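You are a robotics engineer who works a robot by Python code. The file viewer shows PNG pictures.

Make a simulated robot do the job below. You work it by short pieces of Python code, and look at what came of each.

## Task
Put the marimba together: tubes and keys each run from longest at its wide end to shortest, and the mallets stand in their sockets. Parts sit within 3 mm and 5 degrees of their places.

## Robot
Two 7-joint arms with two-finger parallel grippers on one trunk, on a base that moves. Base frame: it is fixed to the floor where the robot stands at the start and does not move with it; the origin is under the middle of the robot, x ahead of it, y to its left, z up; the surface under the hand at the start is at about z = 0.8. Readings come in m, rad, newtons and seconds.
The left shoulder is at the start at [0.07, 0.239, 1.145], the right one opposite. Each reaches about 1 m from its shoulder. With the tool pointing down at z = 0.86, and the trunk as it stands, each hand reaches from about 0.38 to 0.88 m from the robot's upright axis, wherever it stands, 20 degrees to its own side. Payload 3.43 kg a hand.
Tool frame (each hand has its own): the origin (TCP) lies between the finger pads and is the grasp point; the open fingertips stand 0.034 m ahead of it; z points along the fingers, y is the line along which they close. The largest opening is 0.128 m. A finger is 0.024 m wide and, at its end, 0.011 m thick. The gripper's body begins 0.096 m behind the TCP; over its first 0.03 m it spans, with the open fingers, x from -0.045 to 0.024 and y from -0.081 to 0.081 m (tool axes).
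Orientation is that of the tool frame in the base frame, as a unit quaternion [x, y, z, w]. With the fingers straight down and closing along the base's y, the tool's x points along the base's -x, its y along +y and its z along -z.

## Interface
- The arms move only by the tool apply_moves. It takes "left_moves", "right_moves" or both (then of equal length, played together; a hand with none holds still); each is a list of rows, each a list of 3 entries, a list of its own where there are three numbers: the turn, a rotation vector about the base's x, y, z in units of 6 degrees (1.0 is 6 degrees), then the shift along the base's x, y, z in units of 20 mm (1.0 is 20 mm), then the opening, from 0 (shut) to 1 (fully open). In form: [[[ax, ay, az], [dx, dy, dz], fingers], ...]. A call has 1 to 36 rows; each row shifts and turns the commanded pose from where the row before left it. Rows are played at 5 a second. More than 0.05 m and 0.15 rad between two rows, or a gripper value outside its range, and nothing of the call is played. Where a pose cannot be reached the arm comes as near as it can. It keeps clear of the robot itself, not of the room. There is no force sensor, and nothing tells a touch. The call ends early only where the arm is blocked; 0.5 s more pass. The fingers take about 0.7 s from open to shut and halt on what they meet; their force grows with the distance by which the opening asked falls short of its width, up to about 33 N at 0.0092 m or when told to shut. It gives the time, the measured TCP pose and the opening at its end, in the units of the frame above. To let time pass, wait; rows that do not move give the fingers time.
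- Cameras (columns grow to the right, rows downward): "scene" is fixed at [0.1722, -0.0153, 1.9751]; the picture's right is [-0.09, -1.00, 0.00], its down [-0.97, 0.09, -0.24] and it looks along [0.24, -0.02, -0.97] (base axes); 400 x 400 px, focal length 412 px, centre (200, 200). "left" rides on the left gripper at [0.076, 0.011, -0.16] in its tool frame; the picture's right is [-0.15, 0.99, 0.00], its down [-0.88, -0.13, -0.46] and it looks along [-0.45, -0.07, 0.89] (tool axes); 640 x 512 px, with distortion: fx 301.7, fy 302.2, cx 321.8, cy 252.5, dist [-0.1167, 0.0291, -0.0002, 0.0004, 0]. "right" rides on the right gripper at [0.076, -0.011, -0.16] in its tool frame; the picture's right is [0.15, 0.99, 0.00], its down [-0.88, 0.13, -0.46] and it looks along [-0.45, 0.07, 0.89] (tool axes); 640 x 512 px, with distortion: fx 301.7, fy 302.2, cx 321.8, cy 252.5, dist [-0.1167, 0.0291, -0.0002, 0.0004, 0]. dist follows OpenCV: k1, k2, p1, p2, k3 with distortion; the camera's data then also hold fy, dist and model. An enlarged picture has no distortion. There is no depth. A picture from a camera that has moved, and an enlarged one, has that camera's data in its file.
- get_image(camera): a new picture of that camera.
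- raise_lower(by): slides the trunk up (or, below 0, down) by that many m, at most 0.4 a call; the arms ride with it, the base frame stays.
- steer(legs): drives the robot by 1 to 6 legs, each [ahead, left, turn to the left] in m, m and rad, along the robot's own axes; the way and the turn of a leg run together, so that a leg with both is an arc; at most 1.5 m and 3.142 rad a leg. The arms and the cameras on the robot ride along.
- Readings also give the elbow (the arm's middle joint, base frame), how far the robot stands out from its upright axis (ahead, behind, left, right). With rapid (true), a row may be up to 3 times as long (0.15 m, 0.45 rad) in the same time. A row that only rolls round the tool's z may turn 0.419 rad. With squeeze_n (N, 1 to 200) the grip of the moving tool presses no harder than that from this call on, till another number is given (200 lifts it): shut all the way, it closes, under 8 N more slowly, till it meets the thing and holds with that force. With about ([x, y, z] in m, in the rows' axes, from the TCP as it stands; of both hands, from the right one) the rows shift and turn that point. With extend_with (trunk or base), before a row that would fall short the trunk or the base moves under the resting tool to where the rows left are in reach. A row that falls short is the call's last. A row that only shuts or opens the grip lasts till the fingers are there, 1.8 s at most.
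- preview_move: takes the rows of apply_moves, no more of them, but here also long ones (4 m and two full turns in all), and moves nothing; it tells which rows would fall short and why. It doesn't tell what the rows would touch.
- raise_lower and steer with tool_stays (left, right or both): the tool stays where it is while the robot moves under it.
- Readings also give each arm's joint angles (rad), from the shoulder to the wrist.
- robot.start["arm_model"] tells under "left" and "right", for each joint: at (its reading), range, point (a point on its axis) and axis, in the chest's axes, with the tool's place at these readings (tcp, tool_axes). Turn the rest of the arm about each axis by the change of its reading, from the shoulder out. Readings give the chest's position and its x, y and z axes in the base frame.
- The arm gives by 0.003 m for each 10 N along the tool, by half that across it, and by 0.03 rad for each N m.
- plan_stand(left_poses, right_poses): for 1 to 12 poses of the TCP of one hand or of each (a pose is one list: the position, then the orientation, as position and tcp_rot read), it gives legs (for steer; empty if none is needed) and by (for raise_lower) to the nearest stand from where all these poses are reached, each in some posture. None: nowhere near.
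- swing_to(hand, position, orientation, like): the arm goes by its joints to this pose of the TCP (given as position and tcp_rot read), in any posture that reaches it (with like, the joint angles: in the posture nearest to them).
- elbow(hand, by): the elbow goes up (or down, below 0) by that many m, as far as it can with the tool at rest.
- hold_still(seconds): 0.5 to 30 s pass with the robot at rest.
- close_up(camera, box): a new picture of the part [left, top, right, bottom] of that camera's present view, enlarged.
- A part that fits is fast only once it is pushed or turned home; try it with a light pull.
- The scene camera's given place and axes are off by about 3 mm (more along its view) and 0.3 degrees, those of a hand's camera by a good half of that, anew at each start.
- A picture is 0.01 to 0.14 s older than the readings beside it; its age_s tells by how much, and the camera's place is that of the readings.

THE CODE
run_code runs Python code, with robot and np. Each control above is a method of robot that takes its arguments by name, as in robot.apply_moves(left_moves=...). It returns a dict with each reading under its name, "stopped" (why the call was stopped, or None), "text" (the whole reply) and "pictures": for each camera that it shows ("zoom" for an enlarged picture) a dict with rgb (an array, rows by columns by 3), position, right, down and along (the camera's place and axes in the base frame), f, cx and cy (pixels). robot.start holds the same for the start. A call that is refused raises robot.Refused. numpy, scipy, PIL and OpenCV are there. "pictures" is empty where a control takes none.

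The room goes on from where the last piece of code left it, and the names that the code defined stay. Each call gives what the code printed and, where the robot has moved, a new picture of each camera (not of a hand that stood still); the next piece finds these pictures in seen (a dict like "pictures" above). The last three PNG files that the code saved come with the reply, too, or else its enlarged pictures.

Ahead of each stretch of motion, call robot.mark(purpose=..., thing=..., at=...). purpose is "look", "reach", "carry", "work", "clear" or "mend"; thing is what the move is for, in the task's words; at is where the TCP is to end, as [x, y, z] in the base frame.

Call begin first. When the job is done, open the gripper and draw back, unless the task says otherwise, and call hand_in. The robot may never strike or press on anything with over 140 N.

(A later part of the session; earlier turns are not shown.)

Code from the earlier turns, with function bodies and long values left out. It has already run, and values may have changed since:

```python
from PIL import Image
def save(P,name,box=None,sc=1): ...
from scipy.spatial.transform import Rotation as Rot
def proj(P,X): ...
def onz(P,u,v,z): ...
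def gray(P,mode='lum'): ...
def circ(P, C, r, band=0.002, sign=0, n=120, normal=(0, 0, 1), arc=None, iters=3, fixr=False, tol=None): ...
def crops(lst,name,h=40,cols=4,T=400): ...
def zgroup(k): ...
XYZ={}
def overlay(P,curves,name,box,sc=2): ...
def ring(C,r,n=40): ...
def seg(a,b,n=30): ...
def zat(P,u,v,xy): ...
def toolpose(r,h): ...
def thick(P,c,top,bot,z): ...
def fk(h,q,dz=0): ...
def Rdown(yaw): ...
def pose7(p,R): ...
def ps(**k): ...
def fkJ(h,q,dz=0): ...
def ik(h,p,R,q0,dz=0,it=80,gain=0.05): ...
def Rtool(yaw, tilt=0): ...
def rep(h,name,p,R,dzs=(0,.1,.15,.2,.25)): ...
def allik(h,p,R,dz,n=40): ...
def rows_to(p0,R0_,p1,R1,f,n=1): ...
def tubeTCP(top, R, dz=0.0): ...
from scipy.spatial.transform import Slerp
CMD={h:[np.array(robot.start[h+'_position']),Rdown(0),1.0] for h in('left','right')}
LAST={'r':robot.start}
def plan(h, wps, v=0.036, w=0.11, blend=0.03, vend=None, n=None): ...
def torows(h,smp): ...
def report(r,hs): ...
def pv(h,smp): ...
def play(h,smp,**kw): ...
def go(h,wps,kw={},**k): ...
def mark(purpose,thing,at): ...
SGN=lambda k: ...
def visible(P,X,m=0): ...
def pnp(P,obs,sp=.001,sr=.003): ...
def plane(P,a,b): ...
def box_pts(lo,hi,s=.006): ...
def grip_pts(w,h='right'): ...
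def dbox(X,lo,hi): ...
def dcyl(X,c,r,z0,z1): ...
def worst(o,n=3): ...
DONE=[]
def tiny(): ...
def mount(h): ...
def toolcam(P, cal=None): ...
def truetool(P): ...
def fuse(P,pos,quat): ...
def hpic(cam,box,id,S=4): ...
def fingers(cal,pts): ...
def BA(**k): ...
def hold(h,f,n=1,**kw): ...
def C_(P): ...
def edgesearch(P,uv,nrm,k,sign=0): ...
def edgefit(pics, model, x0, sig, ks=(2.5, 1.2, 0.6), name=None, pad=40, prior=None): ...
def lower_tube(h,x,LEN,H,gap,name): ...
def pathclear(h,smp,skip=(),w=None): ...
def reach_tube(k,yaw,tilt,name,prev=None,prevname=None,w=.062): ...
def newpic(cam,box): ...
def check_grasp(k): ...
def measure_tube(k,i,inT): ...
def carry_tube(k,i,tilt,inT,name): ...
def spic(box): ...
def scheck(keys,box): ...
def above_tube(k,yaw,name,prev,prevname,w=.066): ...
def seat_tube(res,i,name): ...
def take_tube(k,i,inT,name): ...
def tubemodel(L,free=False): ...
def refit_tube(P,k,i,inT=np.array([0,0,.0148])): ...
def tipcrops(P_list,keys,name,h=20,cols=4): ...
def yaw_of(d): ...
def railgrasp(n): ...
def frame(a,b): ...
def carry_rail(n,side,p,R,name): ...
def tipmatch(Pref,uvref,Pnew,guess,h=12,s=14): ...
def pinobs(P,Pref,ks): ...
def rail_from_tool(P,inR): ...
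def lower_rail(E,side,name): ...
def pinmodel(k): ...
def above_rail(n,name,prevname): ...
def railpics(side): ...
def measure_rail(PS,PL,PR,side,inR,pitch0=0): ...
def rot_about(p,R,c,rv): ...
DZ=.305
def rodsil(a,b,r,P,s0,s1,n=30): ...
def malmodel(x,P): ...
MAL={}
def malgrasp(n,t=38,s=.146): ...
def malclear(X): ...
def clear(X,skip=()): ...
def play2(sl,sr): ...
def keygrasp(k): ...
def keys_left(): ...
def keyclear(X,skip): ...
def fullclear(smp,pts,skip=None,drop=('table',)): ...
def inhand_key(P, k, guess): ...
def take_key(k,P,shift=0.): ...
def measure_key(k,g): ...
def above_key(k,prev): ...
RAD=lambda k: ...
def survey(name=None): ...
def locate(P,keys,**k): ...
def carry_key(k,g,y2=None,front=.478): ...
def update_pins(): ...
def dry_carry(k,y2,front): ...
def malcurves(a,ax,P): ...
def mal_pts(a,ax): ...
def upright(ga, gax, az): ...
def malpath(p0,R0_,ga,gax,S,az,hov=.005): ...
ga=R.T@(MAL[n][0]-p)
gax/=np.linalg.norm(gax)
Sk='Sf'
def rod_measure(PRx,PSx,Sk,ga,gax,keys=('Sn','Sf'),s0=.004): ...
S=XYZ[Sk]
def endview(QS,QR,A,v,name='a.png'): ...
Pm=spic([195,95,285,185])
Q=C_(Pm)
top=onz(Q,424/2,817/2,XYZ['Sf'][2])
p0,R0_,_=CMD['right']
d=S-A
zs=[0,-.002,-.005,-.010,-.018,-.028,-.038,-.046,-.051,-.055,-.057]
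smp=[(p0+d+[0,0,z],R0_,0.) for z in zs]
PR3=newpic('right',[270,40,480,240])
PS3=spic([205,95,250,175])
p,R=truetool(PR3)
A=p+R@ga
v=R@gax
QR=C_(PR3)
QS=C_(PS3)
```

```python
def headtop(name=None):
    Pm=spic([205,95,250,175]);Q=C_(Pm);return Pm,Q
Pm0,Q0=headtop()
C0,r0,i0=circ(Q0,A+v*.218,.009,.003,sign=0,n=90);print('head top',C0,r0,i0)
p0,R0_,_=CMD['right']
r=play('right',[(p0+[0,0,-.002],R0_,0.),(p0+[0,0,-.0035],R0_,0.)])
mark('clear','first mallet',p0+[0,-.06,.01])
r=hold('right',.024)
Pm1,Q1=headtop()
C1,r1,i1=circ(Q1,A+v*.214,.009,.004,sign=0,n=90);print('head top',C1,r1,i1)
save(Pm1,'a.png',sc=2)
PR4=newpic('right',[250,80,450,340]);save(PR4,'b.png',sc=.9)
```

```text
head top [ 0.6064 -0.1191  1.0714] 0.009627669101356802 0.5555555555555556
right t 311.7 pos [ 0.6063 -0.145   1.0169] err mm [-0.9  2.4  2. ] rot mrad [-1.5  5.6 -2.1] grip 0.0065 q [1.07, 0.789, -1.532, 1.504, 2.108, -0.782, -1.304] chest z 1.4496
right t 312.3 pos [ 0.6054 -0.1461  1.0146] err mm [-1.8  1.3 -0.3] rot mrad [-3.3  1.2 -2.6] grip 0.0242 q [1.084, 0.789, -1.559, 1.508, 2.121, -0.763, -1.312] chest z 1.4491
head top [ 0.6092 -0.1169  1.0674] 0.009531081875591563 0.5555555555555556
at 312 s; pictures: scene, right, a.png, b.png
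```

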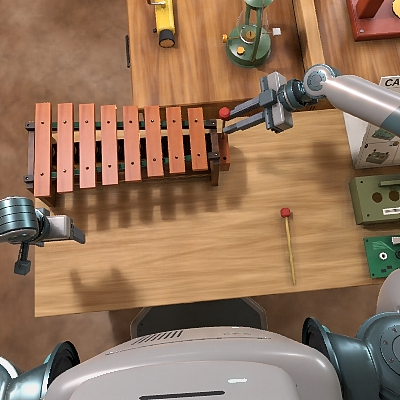

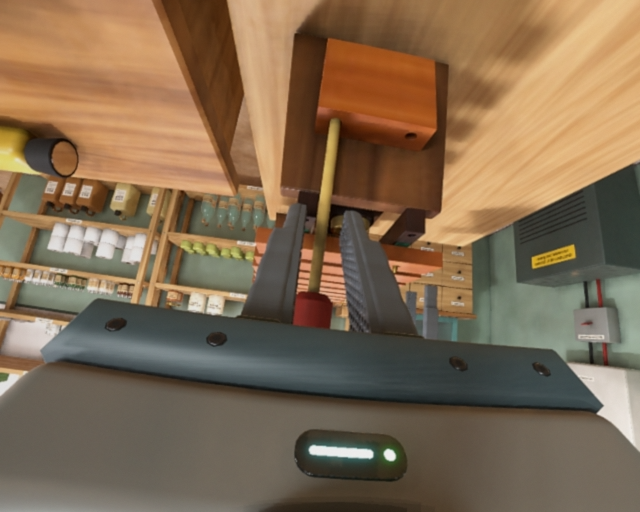

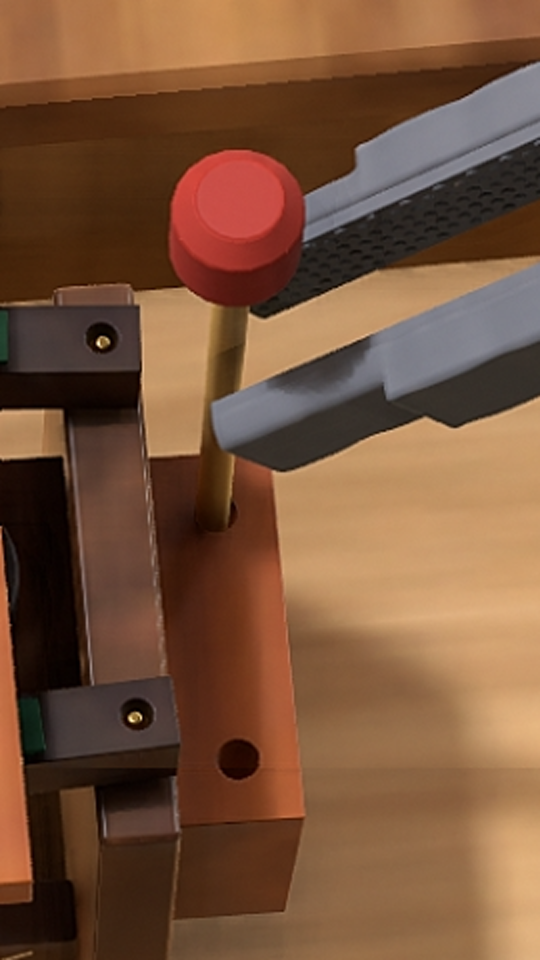

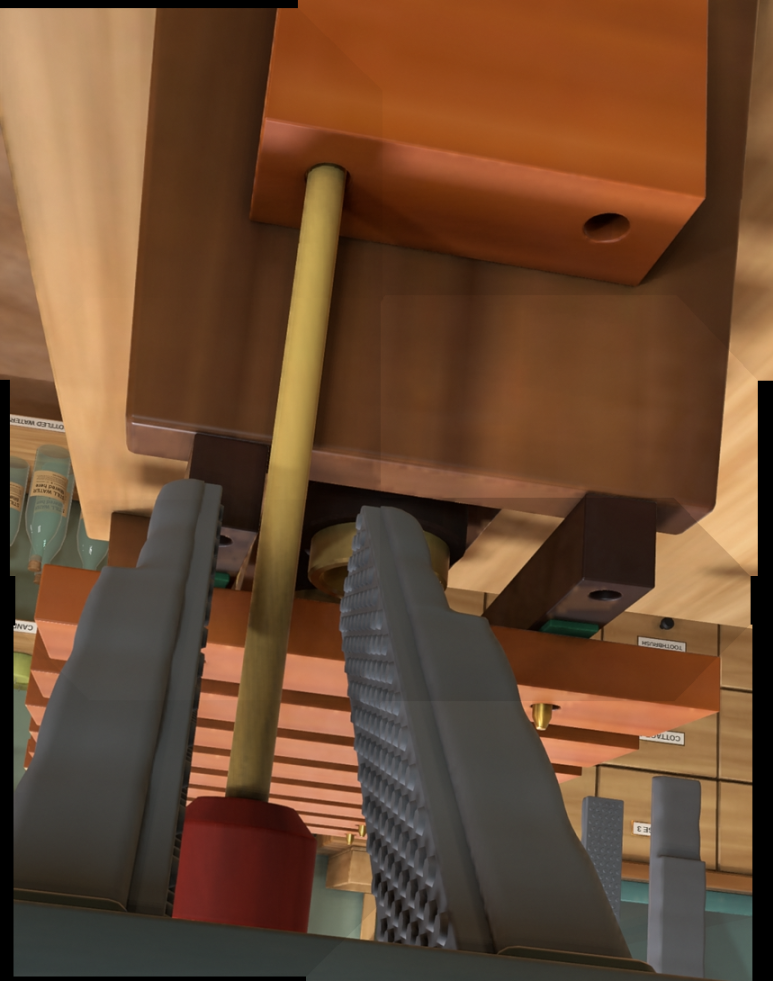

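```python
def stand_measure(PRx,Pm,Sk,keys,name='c.png',s1=.12):
    S=XYZ[Sk];gray(PRx)
    if keys:locate(PRx,keys,band=.003,add=False)
    QR=C_(PRx);QS=C_(Pm)
    def model(x,P):
        M=np.array([S[0]+x[0],S[1]+x[1],S[2]]);v=np.array([x[2],x[3],1.]);v/=np.linalg.norm(v)
        if P['cam']=='scene':
            th=np.linspace(0,2*np.pi,50)[:,None];e1=np.cross([0,1,0],v);e1/=np.linalg.norm(e1);e2=np.cross(v,e1)
            hs=M+v*(.212-x[4]);th2=np.radians(np.linspace(-75,-15,12))[:,None]
            return rodsil(M,M+v,.004,P,.006,.045,20)+rodsil(M,M+v,.004,P,.092,.104,6)+[(M+v*(.218-x[4])+x[5]*(np.cos(th)*e1+np.sin(th)*e2),0)]
        return rodsil(M,M+v,.004,P,.006,s1,50)
    x,sd,inl,N=edgefit([QS,QR],model,[.0004,.0004,.015,.015,.059,.0095],[.002,.002,.03,.03,.006,.001],ks=(2.,1.,.5),name=name)
    print('mouth offset',(x[:2]*1000).round(2),'lean mrad',(x[2:4]*1000).round(1),'depth',(x[4]*1000).round(1),'rtop',(x[5]*1000).round(2),'sd',(sd*1000).round(2),round(inl,2),N)
    return x
xs=stand_measure(PR4,Pm1,'Sf',['Sn'])
# second mallet: still in place?
PS=spic([270,195,310,295]);QS=C_(PS)
overlay(QS,malcurves(MAL[1][0],MAL[1][1],QS),'a.png',[0,0,*PS['rgb'].shape[1::-1]],sc=1.6)
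STAND=[(XYZ['Sf']+[0,0,-.059],np.array([xs[2],xs[3],1.]))]
def standclear(smp,pts):
    m=9
    for p,R,f in smp:
        X=(pts(f) if callable(pts) else pts)@R.T+p
        for a,ax in STAND:
            s=(X-a)@ax;rad=np.linalg.norm(X-a-s[:,None]*ax,axis=1)
            for rr,s0,s1 in((.004,0,.19),(.014,.19,.218)):
                d=np.stack([rad-rr,np.maximum(s0-s,s-s1)],1);m=min(m,(np.linalg.norm(np.maximum(d,0),axis=1)+np.minimum(d.max(1),0)).min())
    return round(m*1000,1)
n=1;pG,RG=malgrasp(n,s=.155);pG=pG+[0,-.002,-.0003]
p0,R0_,_=CMD['right'];Rm=Slerp([0,1],Rot.from_matrix(np.array([R0_,RG])))
wps=[(p0+[0,-.06,.008],R0_,.024),(pG+[.01,0,.085],RG,.028),(pG+[0,0,.04],RG,.028),(pG,RG,.028)]
smp=plan('right',wps,v=.033,w=.125,blend=.025,vend=5)
gp=lambda f:grip_pts(f*.128)
print(len(smp),pv('right',smp),fullclear(smp,gp,drop=()),[standclear([s],gp) for s in smp[:8]])
q=np.array(LAST['r']['right_joint angles'])
for p,R,f in smp:
    q,err,mg,pts=ik('right',p,R,q,DZ,it=20,gain=.01);print(p.round(3),q.round(2),np.array(pts)[[3,5]].round(2).tolist())
```

```text
R126 pose corr [-0.3  0.2  0.2 -0.6 -0.6 -0.1] n 1 rms 0.0 {} ['Sn']
mouth offset [0.36 0.82] lean mrad [13.3 12.3] depth 58.8 rtop 9.55 sd [0.04 0.06 0.58 0.93 0.17 0.05] 0.86 170
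25 every row is in reach [('table', 0), ('head1', 13), ('railf', 27), ('pins', 34)] [np.float64(8.0), np.float64(26.2), np.float64(49.6), np.float64(59.3), np.float64(67.6), np.float64(77.7), np.float64(89.5), np.float64(102.8)]
[ 0.607 -0.155  1.016] [ 1.07  0.79 -1.54  1.48  2.14 -0.79 -1.35] [[0.36, -0.52, 1.3], [0.61, -0.33, 1.17]]
[ 0.607 -0.179  1.019] [ 1.06  0.83 -1.52  1.47  2.16 -0.83 -1.39] [[0.35, -0.53, 1.3], [0.61, -0.36, 1.17]]
[ 0.604 -0.204  1.021] [ 1.05  0.86 -1.5   1.47  2.17 -0.86 -1.41] [[0.34, -0.54, 1.3], [0.6, -0.38, 1.18]]
[ 0.592 -0.213  1.016] [ 1.09  0.89 -1.57  1.53  2.1  -0.82 -1.23] [[0.33, -0.55, 1.32], [0.59, -0.38, 1.18]]
[ 0.578 -0.217  1.01 ] [ 1.14  0.91 -1.64  1.6   2.01 -0.78 -1.03] [[0.33, -0.56, 1.33], [0.58, -0.37, 1.19]]
[ 0.564 -0.222  1.004] [ 1.18  0.92 -1.71  1.65  1.92 -0.77 -0.83] [[0.33, -0.56, 1.34], [0.56, -0.36, 1.19]]
[ 0.55  -0.226  0.998] [ 1.22  0.92 -1.77  1.7   1.83 -0.77 -0.63] [[0.34, -0.56, 1.35], [0.55, -0.35, 1.2]]
[ 0.536 -0.231  0.992] [ 1.25  0.92 -1.82  1.74  1.76 -0.79 -0.45] [[0.34, -0.56, 1.36], [0.55, -0.34, 1.2]]
[ 0.522 -0.235  0.986] [ 1.28  0.91 -1.86  1.77  1.69 -0.82 -0.27] [[0.34, -0.56, 1.36], [0.54, -0.34, 1.2]]
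[ 0.509 -0.24   0.98 ] [ 1.29  0.9  -1.89  1.79  1.65 -0.87 -0.12] [[0.35, -0.56, 1.36], [0.53, -0.33, 1.2]]
[ 0.495 -0.244  0.974] [ 1.3   0.89 -1.91  1.8   1.62 -0.91  0.03] [[0.35, -0.55, 1.36], [0.53, -0.32, 1.2]]
[ 0.481 -0.249  0.968] [ 1.3   0.88 -1.93  1.81  1.6  -0.97  0.16] [[0.35, -0.55, 1.36], [0.53, -0.31, 1.19]]
[ 0.467 -0.254  0.962] [ 1.3   0.86 -1.94  1.81  1.59 -1.02  0.27] [[0.36, -0.54, 1.36], [0.52, -0.3, 1.19]]
[ 0.453 -0.258  0.956] [ 1.29  0.84 -1.95  1.81  1.6  -1.07  0.38] [[0.36, -0.54, 1.35], [0.52, -0.3, 1.18]]
[ 0.439 -0.263  0.95 ] [ 1.28  0.83 -1.96  1.8   1.62 -1.12  0.47] [[0.37, -0.53, 1.35], [0.52, -0.29, 1.17]]
[ 0.425 -0.267  0.944] [ 1.26  0.81 -1.97  1.78  1.64 -1.17  0.56] [[0.37, -0.53, 1.34], [0.52, -0.29, 1.16]]
[ 0.412 -0.272  0.938] [ 1.25  0.79 -1.98  1.76  1.66 -1.21  0.65] [[0.37, -0.52, 1.34], [0.52, -0.29, 1.15]]
[ 0.398 -0.276  0.932] [ 1.23  0.78 -1.98  1.73  1.7  -1.25  0.73] [[0.37, -0.52, 1.33], [0.52, -0.28, 1.13]]
[ 0.384 -0.281  0.926] [ 1.21  0.77 -1.99  1.7   1.73 -1.29  0.8 ] [[0.37, -0.51, 1.32], [0.52, -0.28, 1.12]]
[ 0.372 -0.284  0.913] [ 1.17  0.75 -1.99  1.65  1.76 -1.32  0.85] [[0.37, -0.51, 1.31], [0.52, -0.29, 1.1]]
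[ 0.365 -0.285  0.888] [ 1.12  0.73 -1.99  1.61  1.73 -1.29  0.83] [[0.37, -0.5, 1.29], [0.51, -0.29, 1.07]]
[ 0.363 -0.285  0.865] [ 1.08  0.71 -1.99  1.56  1.72 -1.27  0.81] [[0.37, -0.5, 1.28], [0.51, -0.29, 1.05]]
[ 0.362 -0.285  0.849] [ 1.05  0.69 -1.98  1.51  1.71 -1.26  0.78] [[0.37, -0.49, 1.27], [0.51, -0.29, 1.04]]
[ 0.362 -0.285  0.84 ] [ 1.03  0.68 -1.97  1.48  1.71 -1.26  0.77] [[0.37, -0.49, 1.26], [0.51, -0.29, 1.03]]
[ 0.362 -0.285  0.836] [ 1.02  0.68 -1.96  1.47  1.7  -1.26  0.77] [[0.37, -0.48, 1.26], [0.51, -0.29, 1.02]]
at 312 s; pictures: scene, c.png, a.png
```

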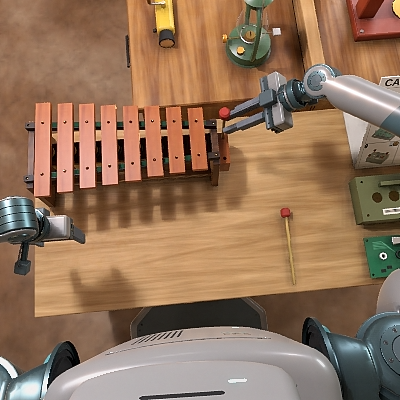

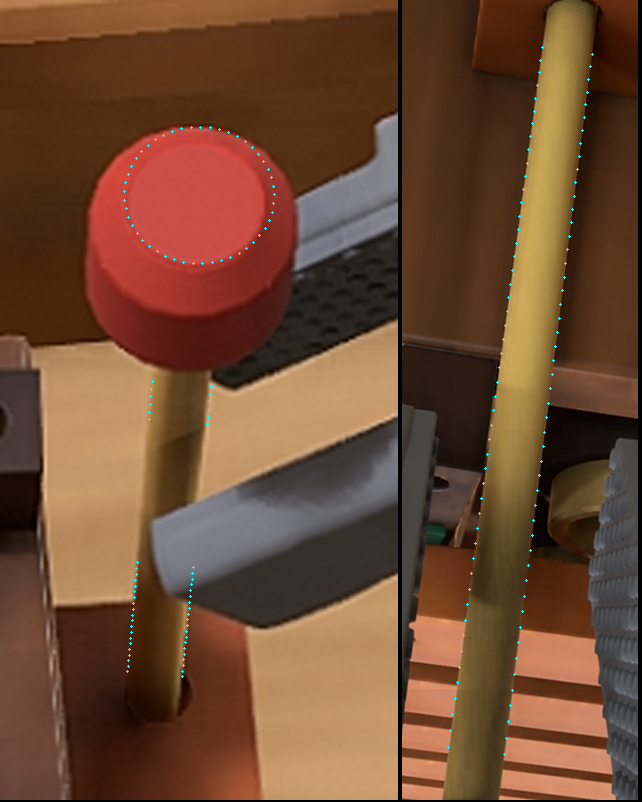

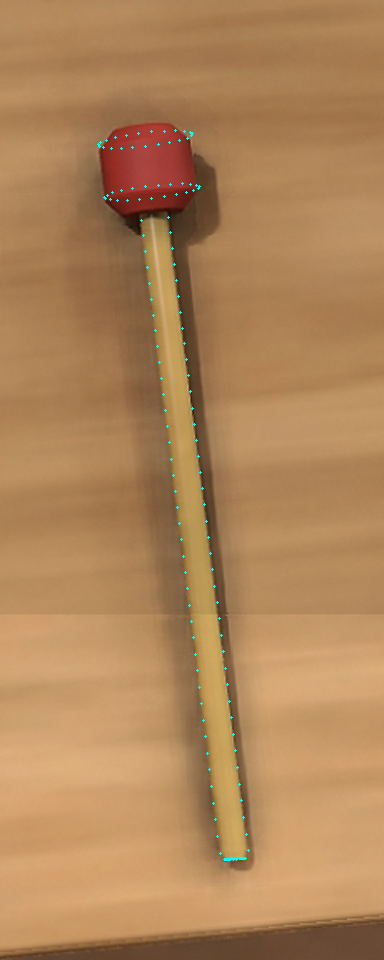

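```python
pG=pG+[0,0,.0006]
wps=[(p0+[0,-.06,.008],R0_,.024),(pG+[.01,0,.085],RG,.028),(pG+[0,0,.04],RG,.028),(pG,RG,.028)]
smp=plan('right',wps,v=.033,w=.125,blend=.025,vend=5)
assert 'fall short' not in pv('right',smp)
mark('reach','second mallet',pG);r=play('right',smp)
PR1=newpic('right',[230,40,420,335]);QR=C_(PR1)
overlay(QR,malcurves(MAL[n][0],MAL[n][1],QR),'b.png',[0,0,*PR1['rgb'].shape[1::-1]],sc=.8)
p,R=truetool(PR1);print('rod in tool at s=.155:',(R.T@(MAL[n][0]+MAL[n][1]*.155-p))*1000,'corner z',(p+R@[-.012,0,.034])[2])
```

```text
right t 318.0 pos [ 0.3595 -0.2819  0.8371] err mm [-2.8  2.7  0.1] rot mrad [-5.2 -1.4 -4.1] grip 0.0277 q [1.133, 0.641, -2.155, 1.497, 1.806, -1.138, 0.766] chest z 1.4495
rod in tool at s=.155: [-8.554   0.109  25.9585] corner z 0.8029017002621479
at 318 s; pictures: scene, right, b.png
```

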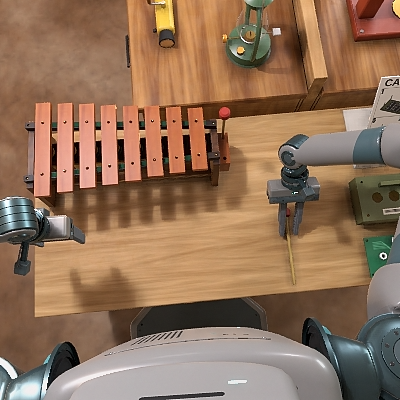

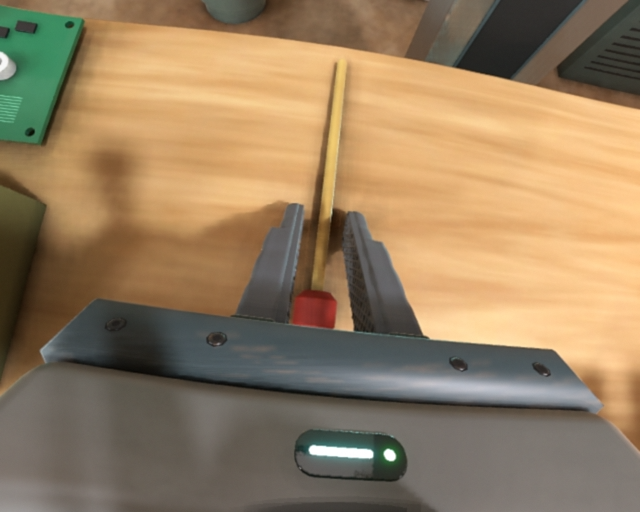

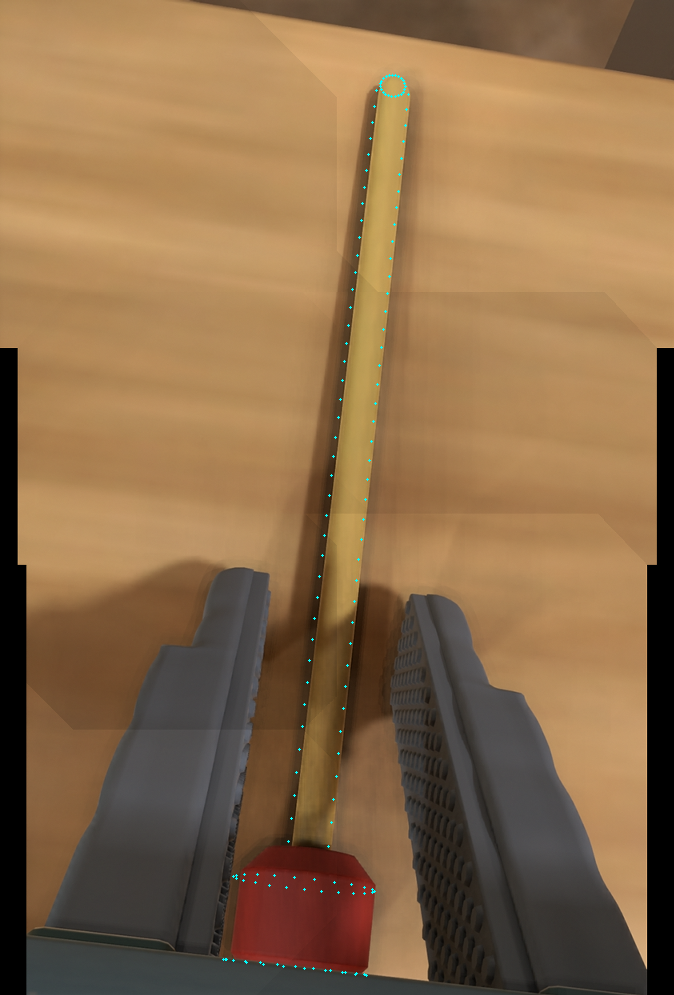

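```python
r=hold('right',0.)
PR2=newpic('right',[230,40,420,335]);gray(PR2);T=toolcam(PR2)
p,R=truetool(PR2);ga=R.T@(MAL[n][0]-p);gax=R.T@MAL[n][1];print(ga*1000,gax)
ga[1]=0;gax[1]=0;gax/=np.linalg.norm(gax)
overlay(T,malcurves(ga,gax,T),'b.png',[0,0,*PR2['rgb'].shape[1::-1]],sc=.8)
DONE.append('M1');Sk='Sn';p0,R0_,_=CMD['right']
smp=malpath(p0,R0_,ga,gax,XYZ[Sk]+[.0015,-.0014,0],90,hov=.006)
t=pv('right',smp);c=fullclear(smp[2:-4],mal_pts(ga,gax),drop=());c2=fullclear(smp[1:],grip_pts(.008))
print(len(smp),t,c,c2,standclear(smp,mal_pts(ga,gax)),standclear(smp,grip_pts(.008)))
print([(p+R@ga).round(3).tolist() for p,R,f in smp])
pS=smp[-1][0]-[0,0,.066];print(fullclear([(pS,smp[-1][1],0)],grip_pts(.024)),standclear([(pS,smp[-1][1],0)],grip_pts(.024)))
```

```text
right t 318.6 pos [ 0.3594 -0.2815  0.8374] err mm [-2.9  3.1  0.4] rot mrad [-5.2 -1.4 -4.1] grip 0.0063 q [1.133, 0.641, -2.155, 1.497, 1.806, -1.14, 0.768] chest z 1.4495
[108.7815  -0.9334 127.0786] [-0.7587  0.0041 -0.6515]
26 every row is in reach [('block', 37), ('table', 45), ('narrow', 47), ('railn', 48)] [('railn', 71), ('pins', 77), ('keyE', 80), ('railf', 85)] 43.1 31.3
[[0.198, -0.283, 0.812], [0.199, -0.283, 0.834], [0.204, -0.285, 0.851], [0.215, -0.287, 0.856], [0.228, -0.289, 0.86], [0.241, -0.29, 0.864], [0.255, -0.29, 0.868], [0.271, -0.289, 0.872], [0.287, -0.286, 0.876], [0.304, -0.283, 0.881], [0.321, -0.279, 0.886], [0.34, -0.273, 0.888], [0.359, -0.265, 0.89], [0.379, -0.257, 0.893], [0.399, -0.247, 0.896], [0.419, -0.237, 0.9], [0.439, -0.225, 0.905], [0.459, -0.213, 0.912], [0.479, -0.199, 0.919], [0.498, -0.185, 0.927], [0.516, -0.171, 0.937], [0.535, -0.152, 0.945], [0.543, -0.131, 0.941], [0.547, -0.12, 0.931], [0.547, -0.12, 0.92], [0.547, -0.12, 0.916]]
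[('railn', 20), ('pins', 27), ('narrow', 32), ('railf', 44)] 27.1
at 319 s; pictures: scene, right, b.png
```

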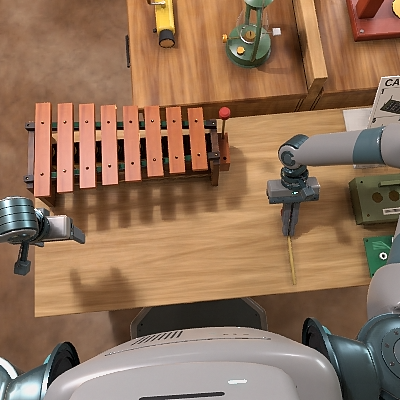

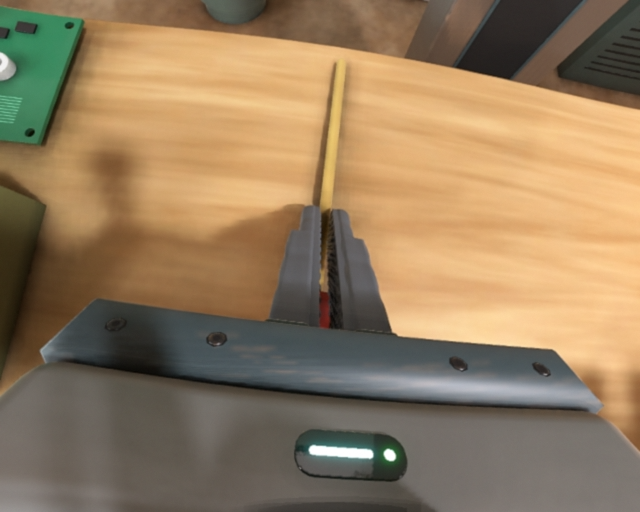

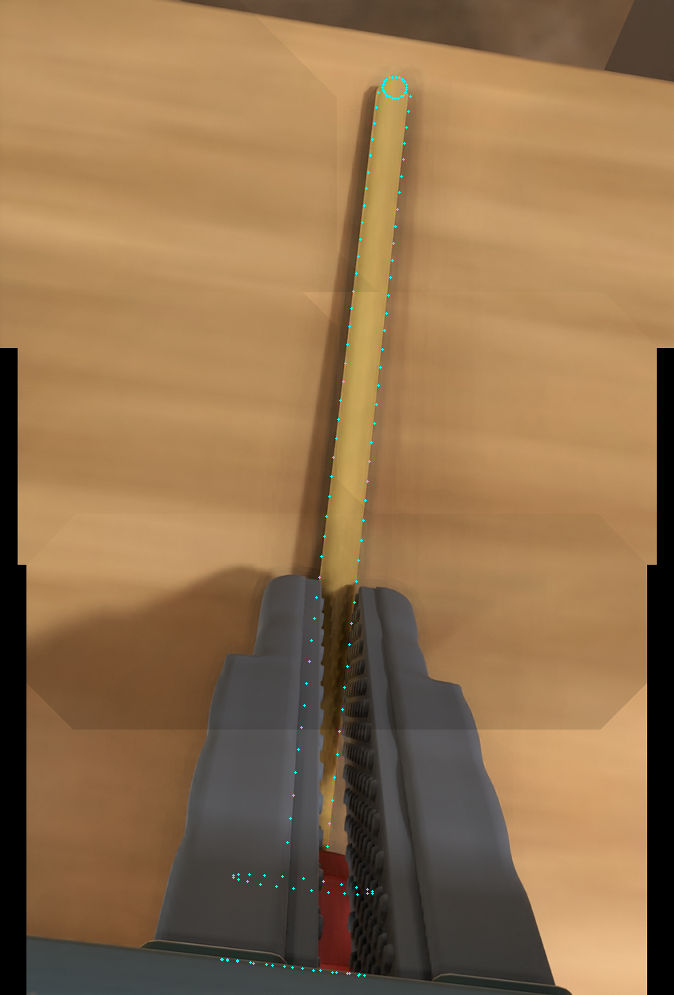

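```python
mark('carry','second mallet',smp[-1][0]);r=play('right',smp)
PR3=newpic('right',[220,0,420,230]);PS3=spic([205,95,250,175])
A,v,p,R,QS,QR=rod_measure(PR3,PS3,Sk,ga,gax,keys=('Sn',))
endview(QS,QR,A,v)
```

```text
right t 324.3 pos [ 0.5462 -0.1449  1.0813] err mm [-1.1  0.5  0.2] rot mrad [-2.3  2.5 -2. ] grip 0.0063 q [1.223, 0.934, -1.679, 1.826, 2.058, -0.66, -1.112] chest z 1.4494
R130 pose corr [ 0.4  0.3  0.2 -0.8  0.8  0.6] n 1 rms 0.0 {} ['Sn']
  Sn scene [0.01 0.03] 0.7;  Sn right [ 0.04 -0.11] 0.68;
true-cmd [-1.71  0.3   0.32] [-1.4  3.2 -1.4] model end-S [-0.7  -1.33  6.28] lean mrad [3.2 1.4]
fit end-S [-0.82 -1.4 ] lean mrad [3.2 3.2] sd [0.04 0.06 0.46 0.9 ] 0.98 154
at 324 s; pictures: scene, right, c.png, a.png
```

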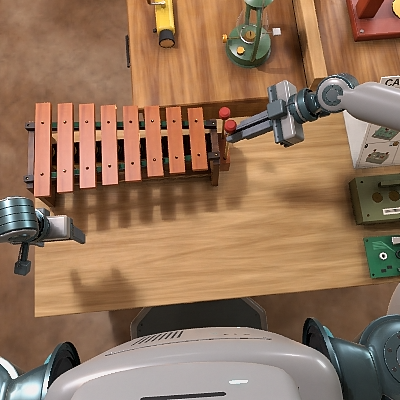

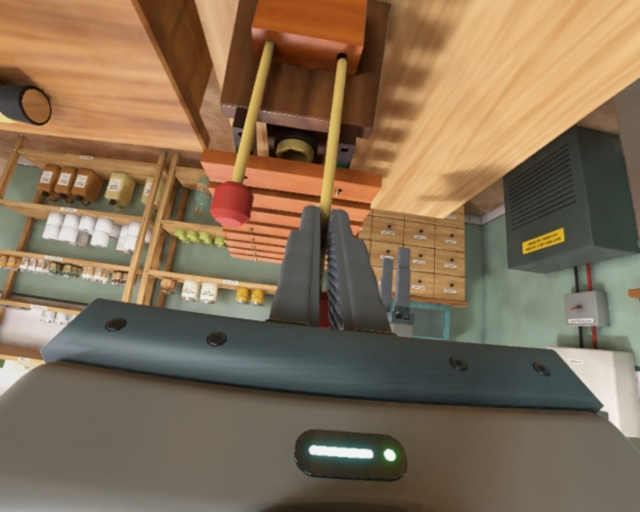

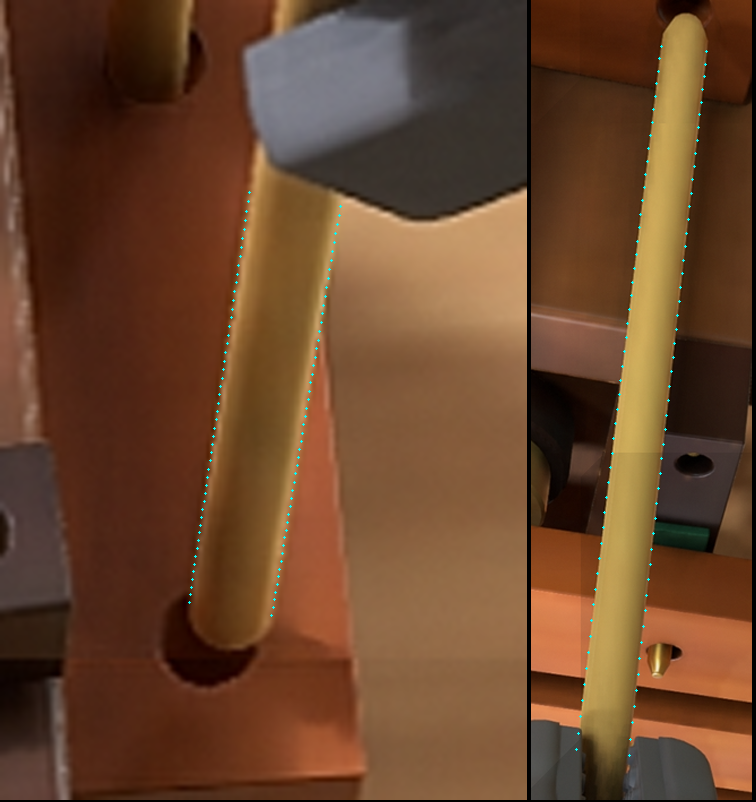

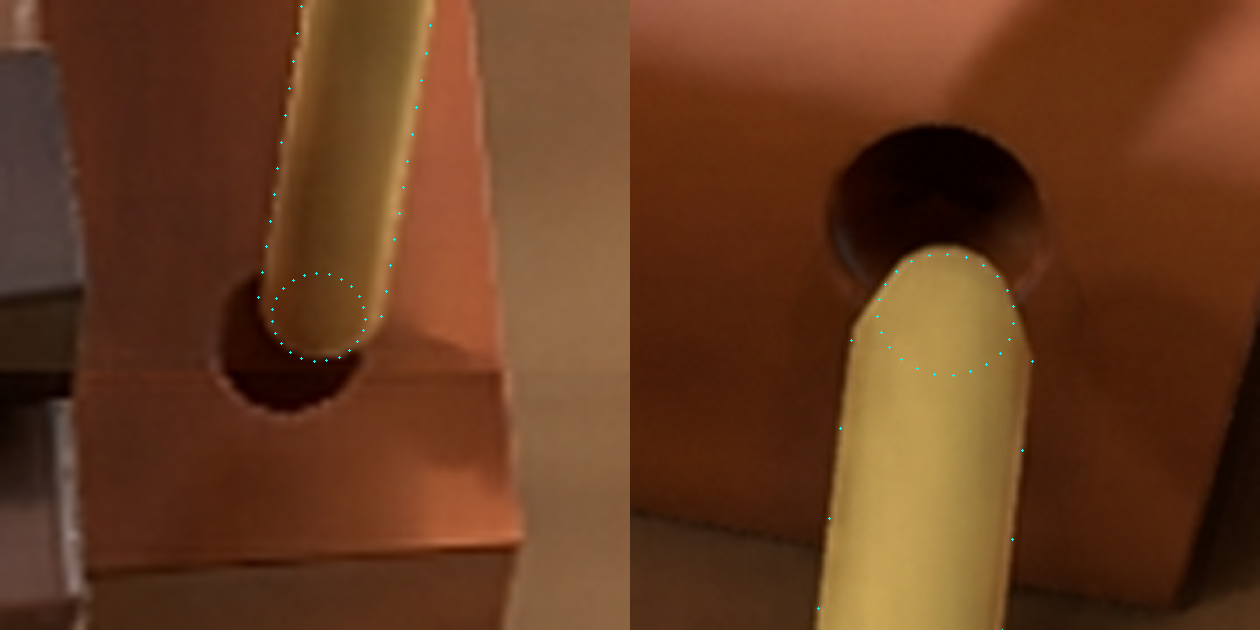

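```python
S=XYZ[Sk];p0,R0_,_=CMD['right'];d=S-A;d[0]*=.6;d[1]*=.9;print(d*1000)
mark('carry','second mallet',p0+d+[0,0,-.059])
r=play('right',[(p0+d+[0,0,z],R0_,0.) for z in(.004,.0015,-.001,-.0035)])
PR3=newpic('right',[280,0,420,230]);PS3=spic([205,95,250,175])
A2,v2,p,R,QS,QR=rod_measure(PR3,PS3,Sk,ga,gax,keys=())
endview(QS,QR,A2,v2)
if np.linalg.norm((A2-S)[:2])<.0012 and np.linalg.norm(v2[:2])<.015 and (A2-S)[2]<-.002:
    p0,R0_,_=CMD['right'];d=S-A2;d[:2]*=.6
    smp=[(p0+d+[0,0,z],R0_,0.) for z in[-.007,-.014,-.024,-.035,-.045,-.052,-.056,-.058,-.059]]
    r=play('right',smp)
    PR3=newpic('right',[230,60,420,240]);QR=C_(PR3);p,R=truetool(PR3);A=p+R@ga;v=R@gax;print((A-S)*1000,v)
    overlay(QR,malcurves(A,v,QR),'b.png',[0,0,*PR3['rgb'].shape[1::-1]],sc=1.)
```

```text
[ 0.4921  1.2642 -6.2823]
right t 325.6 pos [ 0.5459 -0.1427  1.0721] err mm [-1.9  1.5  0.7] rot mrad [-2.3  2.5 -2. ] grip 0.0063 q [1.204, 0.923, -1.677, 1.813, 2.051, -0.651, -1.121] chest z 1.4493

true-cmd [-2.    1.28  0.38] [-1.9  2.5 -1.8] model end-S [-0.37  0.82 -3.45] lean mrad [2.5 1.9]
fit end-S [-0.45 -0.28] lean mrad [ 1.7 18.7] sd [0.04 0.06 0.47 1.09] 0.86 162
at 326 s; pictures: scene, right, c.png, a.png
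```

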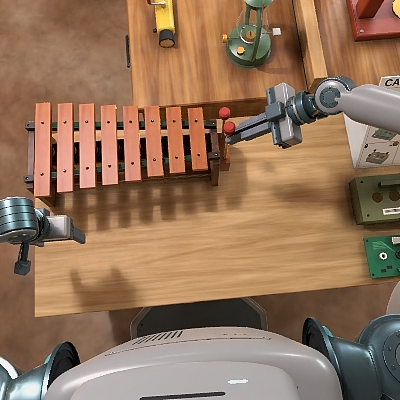

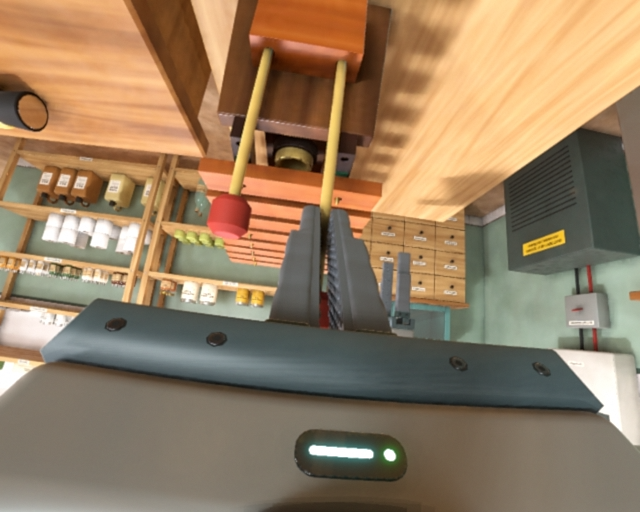

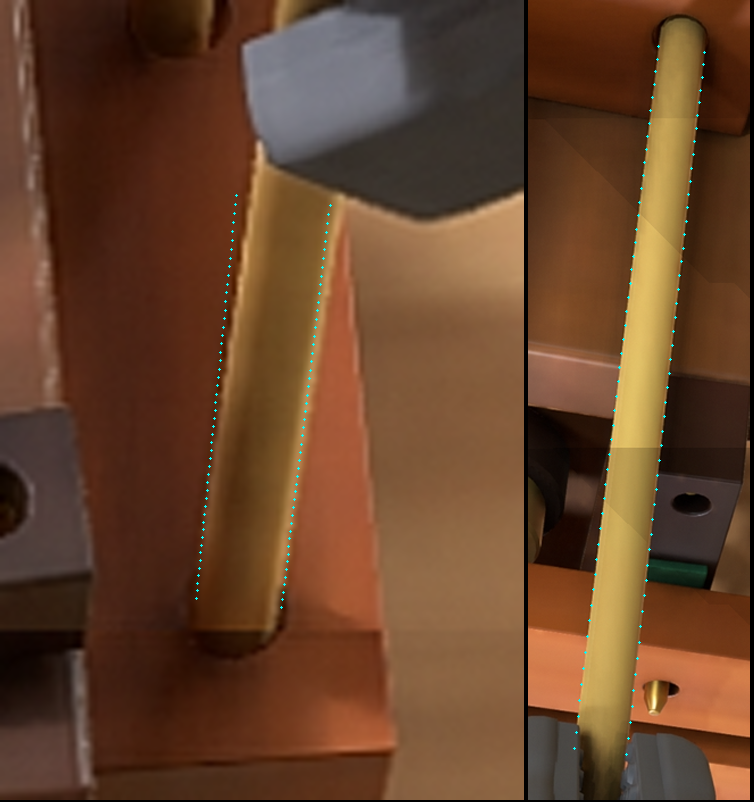

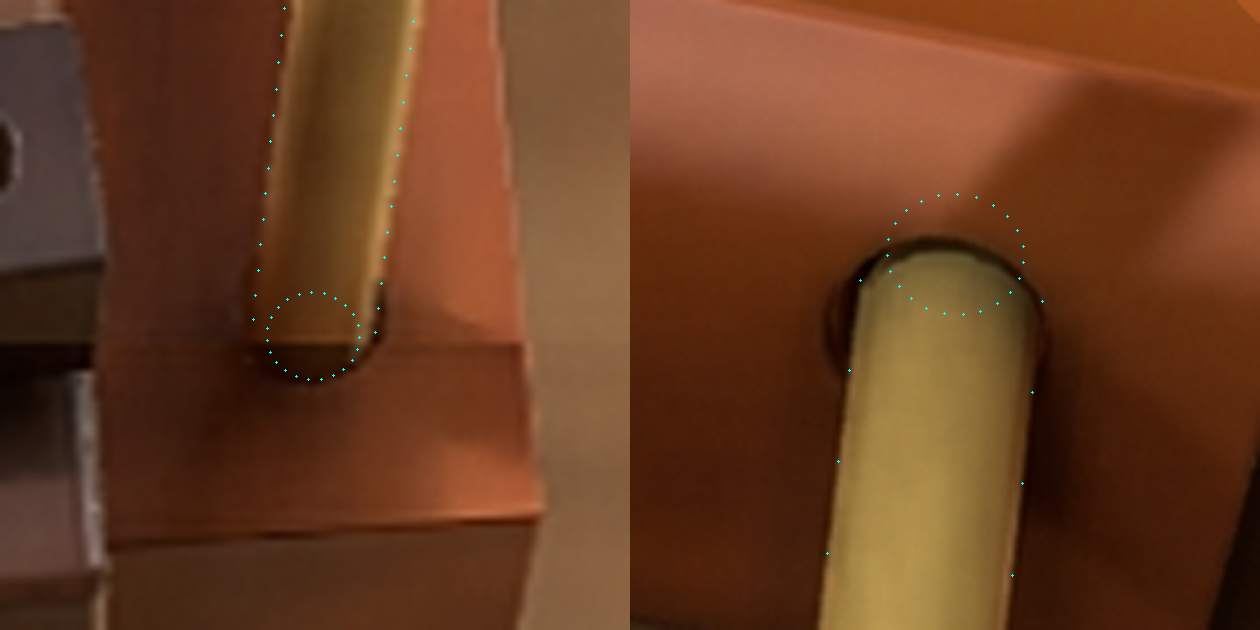

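```python
p0,R0_,_=CMD['right'];d=S-A2;d[:2]=[.0003,0]
smp=[(p0+d+[0,0,z],R0_,0.) for z in[-.007,-.014,-.024,-.035,-.045,-.052,-.056,-.058,-.059]]
r=play('right',smp)
PR3=newpic('right',[200,60,420,300]);QR=C_(PR3);p,R=truetool(PR3);A=p+R@ga;v=R@gax;print((A-S)*1000,v)
overlay(QR,malcurves(A,v,QR),'b.png',[0,0,*PR3['rgb'].shape[1::-1]],sc=.9)
PS3=spic([205,95,250,175]);QS=C_(PS3);overlay(QS,malcurves(A,v,QS),'a.png',[0,0,*PS3['rgb'].shape[1::-1]],sc=2.)
```

```text
right t 327.7 pos [ 0.5453 -0.143   1.017 ] err mm [-2.8  1.2  1.2] rot mrad [-2.3  2.5 -2. ] grip 0.0063 q [1.112, 0.881, -1.674, 1.717, 2.08, -0.623, -1.237] chest z 1.4484
[ -0.4025   0.6512 -58.2228] [0.0027 0.0019 1.    ]
at 328 s; pictures: scene, right, b.png, a.png
```

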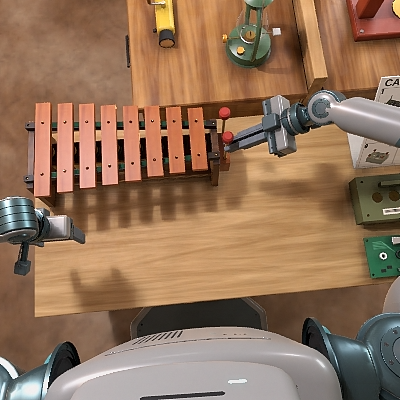

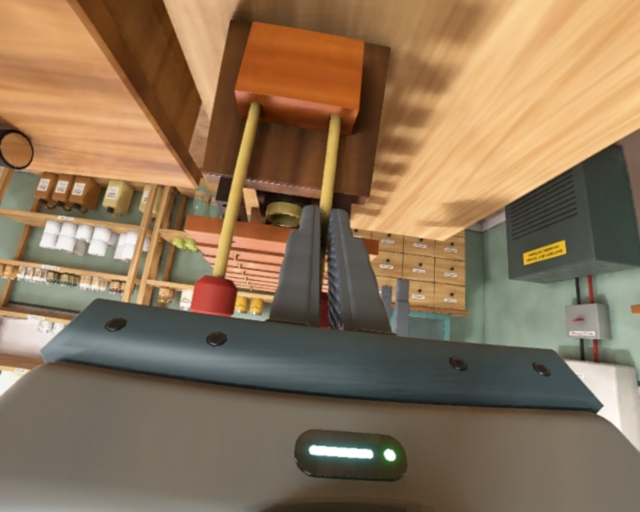

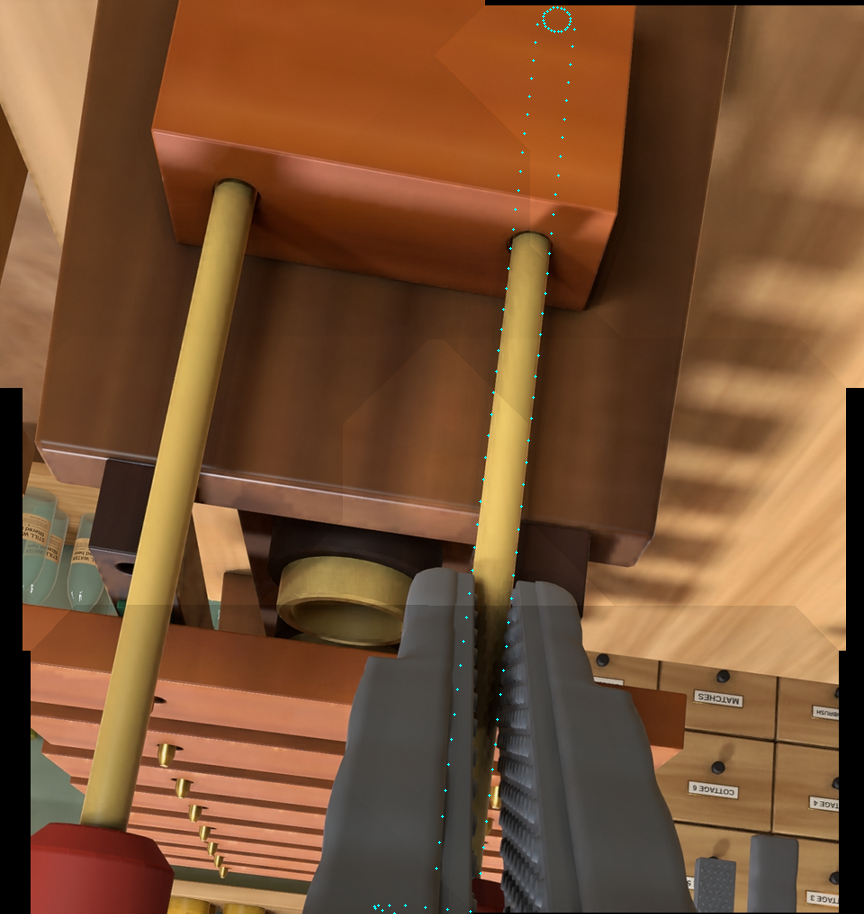

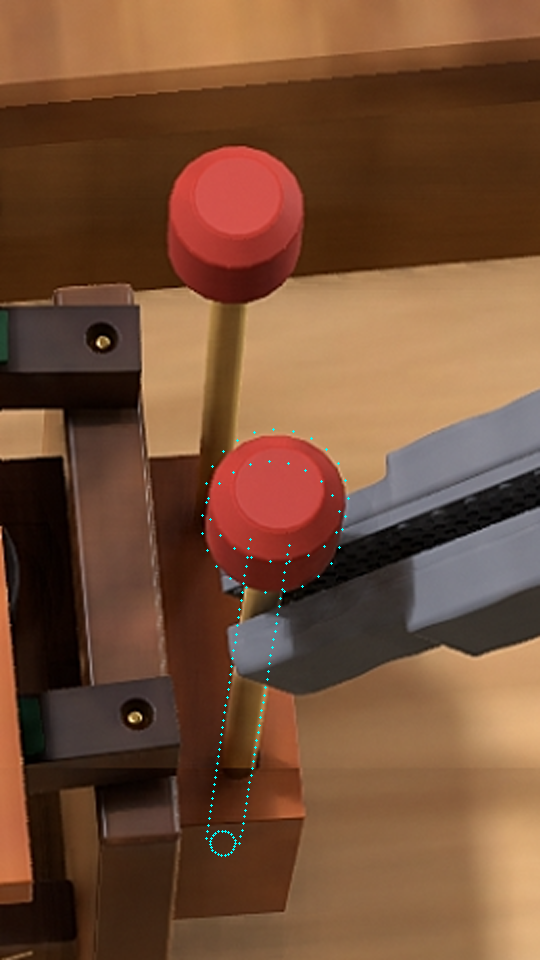

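```python
p0,R0_,_=CMD['right'];pe=p0+[-.01,-.105,.035]
old=list(CMD['right']);CMD['right']=[p0,R0_,.024/.128]
smp=plan('right',[(p0+[0,-.04,.005],R0_,.026),(pe,R0_,.08)],v=.025,blend=.02,vend=3)
CMD['right']=old
t=pv('right',smp);print(len(smp),t,fullclear(smp,gp,drop=()),standclear(smp,gp))
assert 'fall short' not in t
mark('clear','second mallet',pe);hold('right',.024);r=play('right',smp)
PSF=survey('a.png')
PRF=newpic('right',[180,60,480,330]);save(PRF,'b.png',sc=.9)
Pm=spic([205,95,250,175]);save(Pm,'c.png',sc=2)
```

```text
8 every row is in reach [('railn', 24), ('pins', 31), ('narrow', 36), ('railf', 45)] 27.6
right t 328.2 pos [ 0.5466 -0.1442  1.016 ] err mm [-1.5 -0.   0.2] rot mrad [-3.6  3.8 -1.4] grip 0.0243 q [1.112, 0.883, -1.674, 1.719, 2.079, -0.623, -1.237] chest z 1.4484
right t 330.7 pos [ 0.5355 -0.2488  1.0518] err mm [-2.6  0.4  1. ] rot mrad [-3.6  2.6  1.2] grip 0.0799 q [1.112, 1.079, -1.6, 1.717, 2.22, -0.791, -1.428] chest z 1.4488
{'V1n': ([-0.2, 0.4], 0.82), 'V1f': ([-0.5, 0.6], 0.82), 'V2n': ([0.8, -0.0], 0.81), 'V2f': ([0.4, -0.1], 0.83), 'V3n': ([1.1, 0.3], 0.94), 'V3f': ([0.7, 0.1], 0.85), 'V4n': ([-1.0, 0.6], 0.78), 'V4f': ([-1.1, 0.8], 0.79), 'V5n': ([-0.9, -0.1], 0.78), 'V5f': ([-1.1, -0.3], 0.79), 'V6n': ([0.7, 0.5], 0.99), 'V6f': ([0.7, 0.6], 0.99), 'V7n': ([-0.5, 1.3], 0.81), 'V7f': ([-0.5, 1.2], 0.82), 'V8n': ([-1.1, 0.9], 0.79), 'V8f': ([-1.1, 1.2], 0.79), 'Wn': ([-0.4, -0.2], 1.0), 'Wf': ([-0.4, 0.3], 1.0)}
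at 331 s; pictures: scene, right, a.png, b.png, c.png
```

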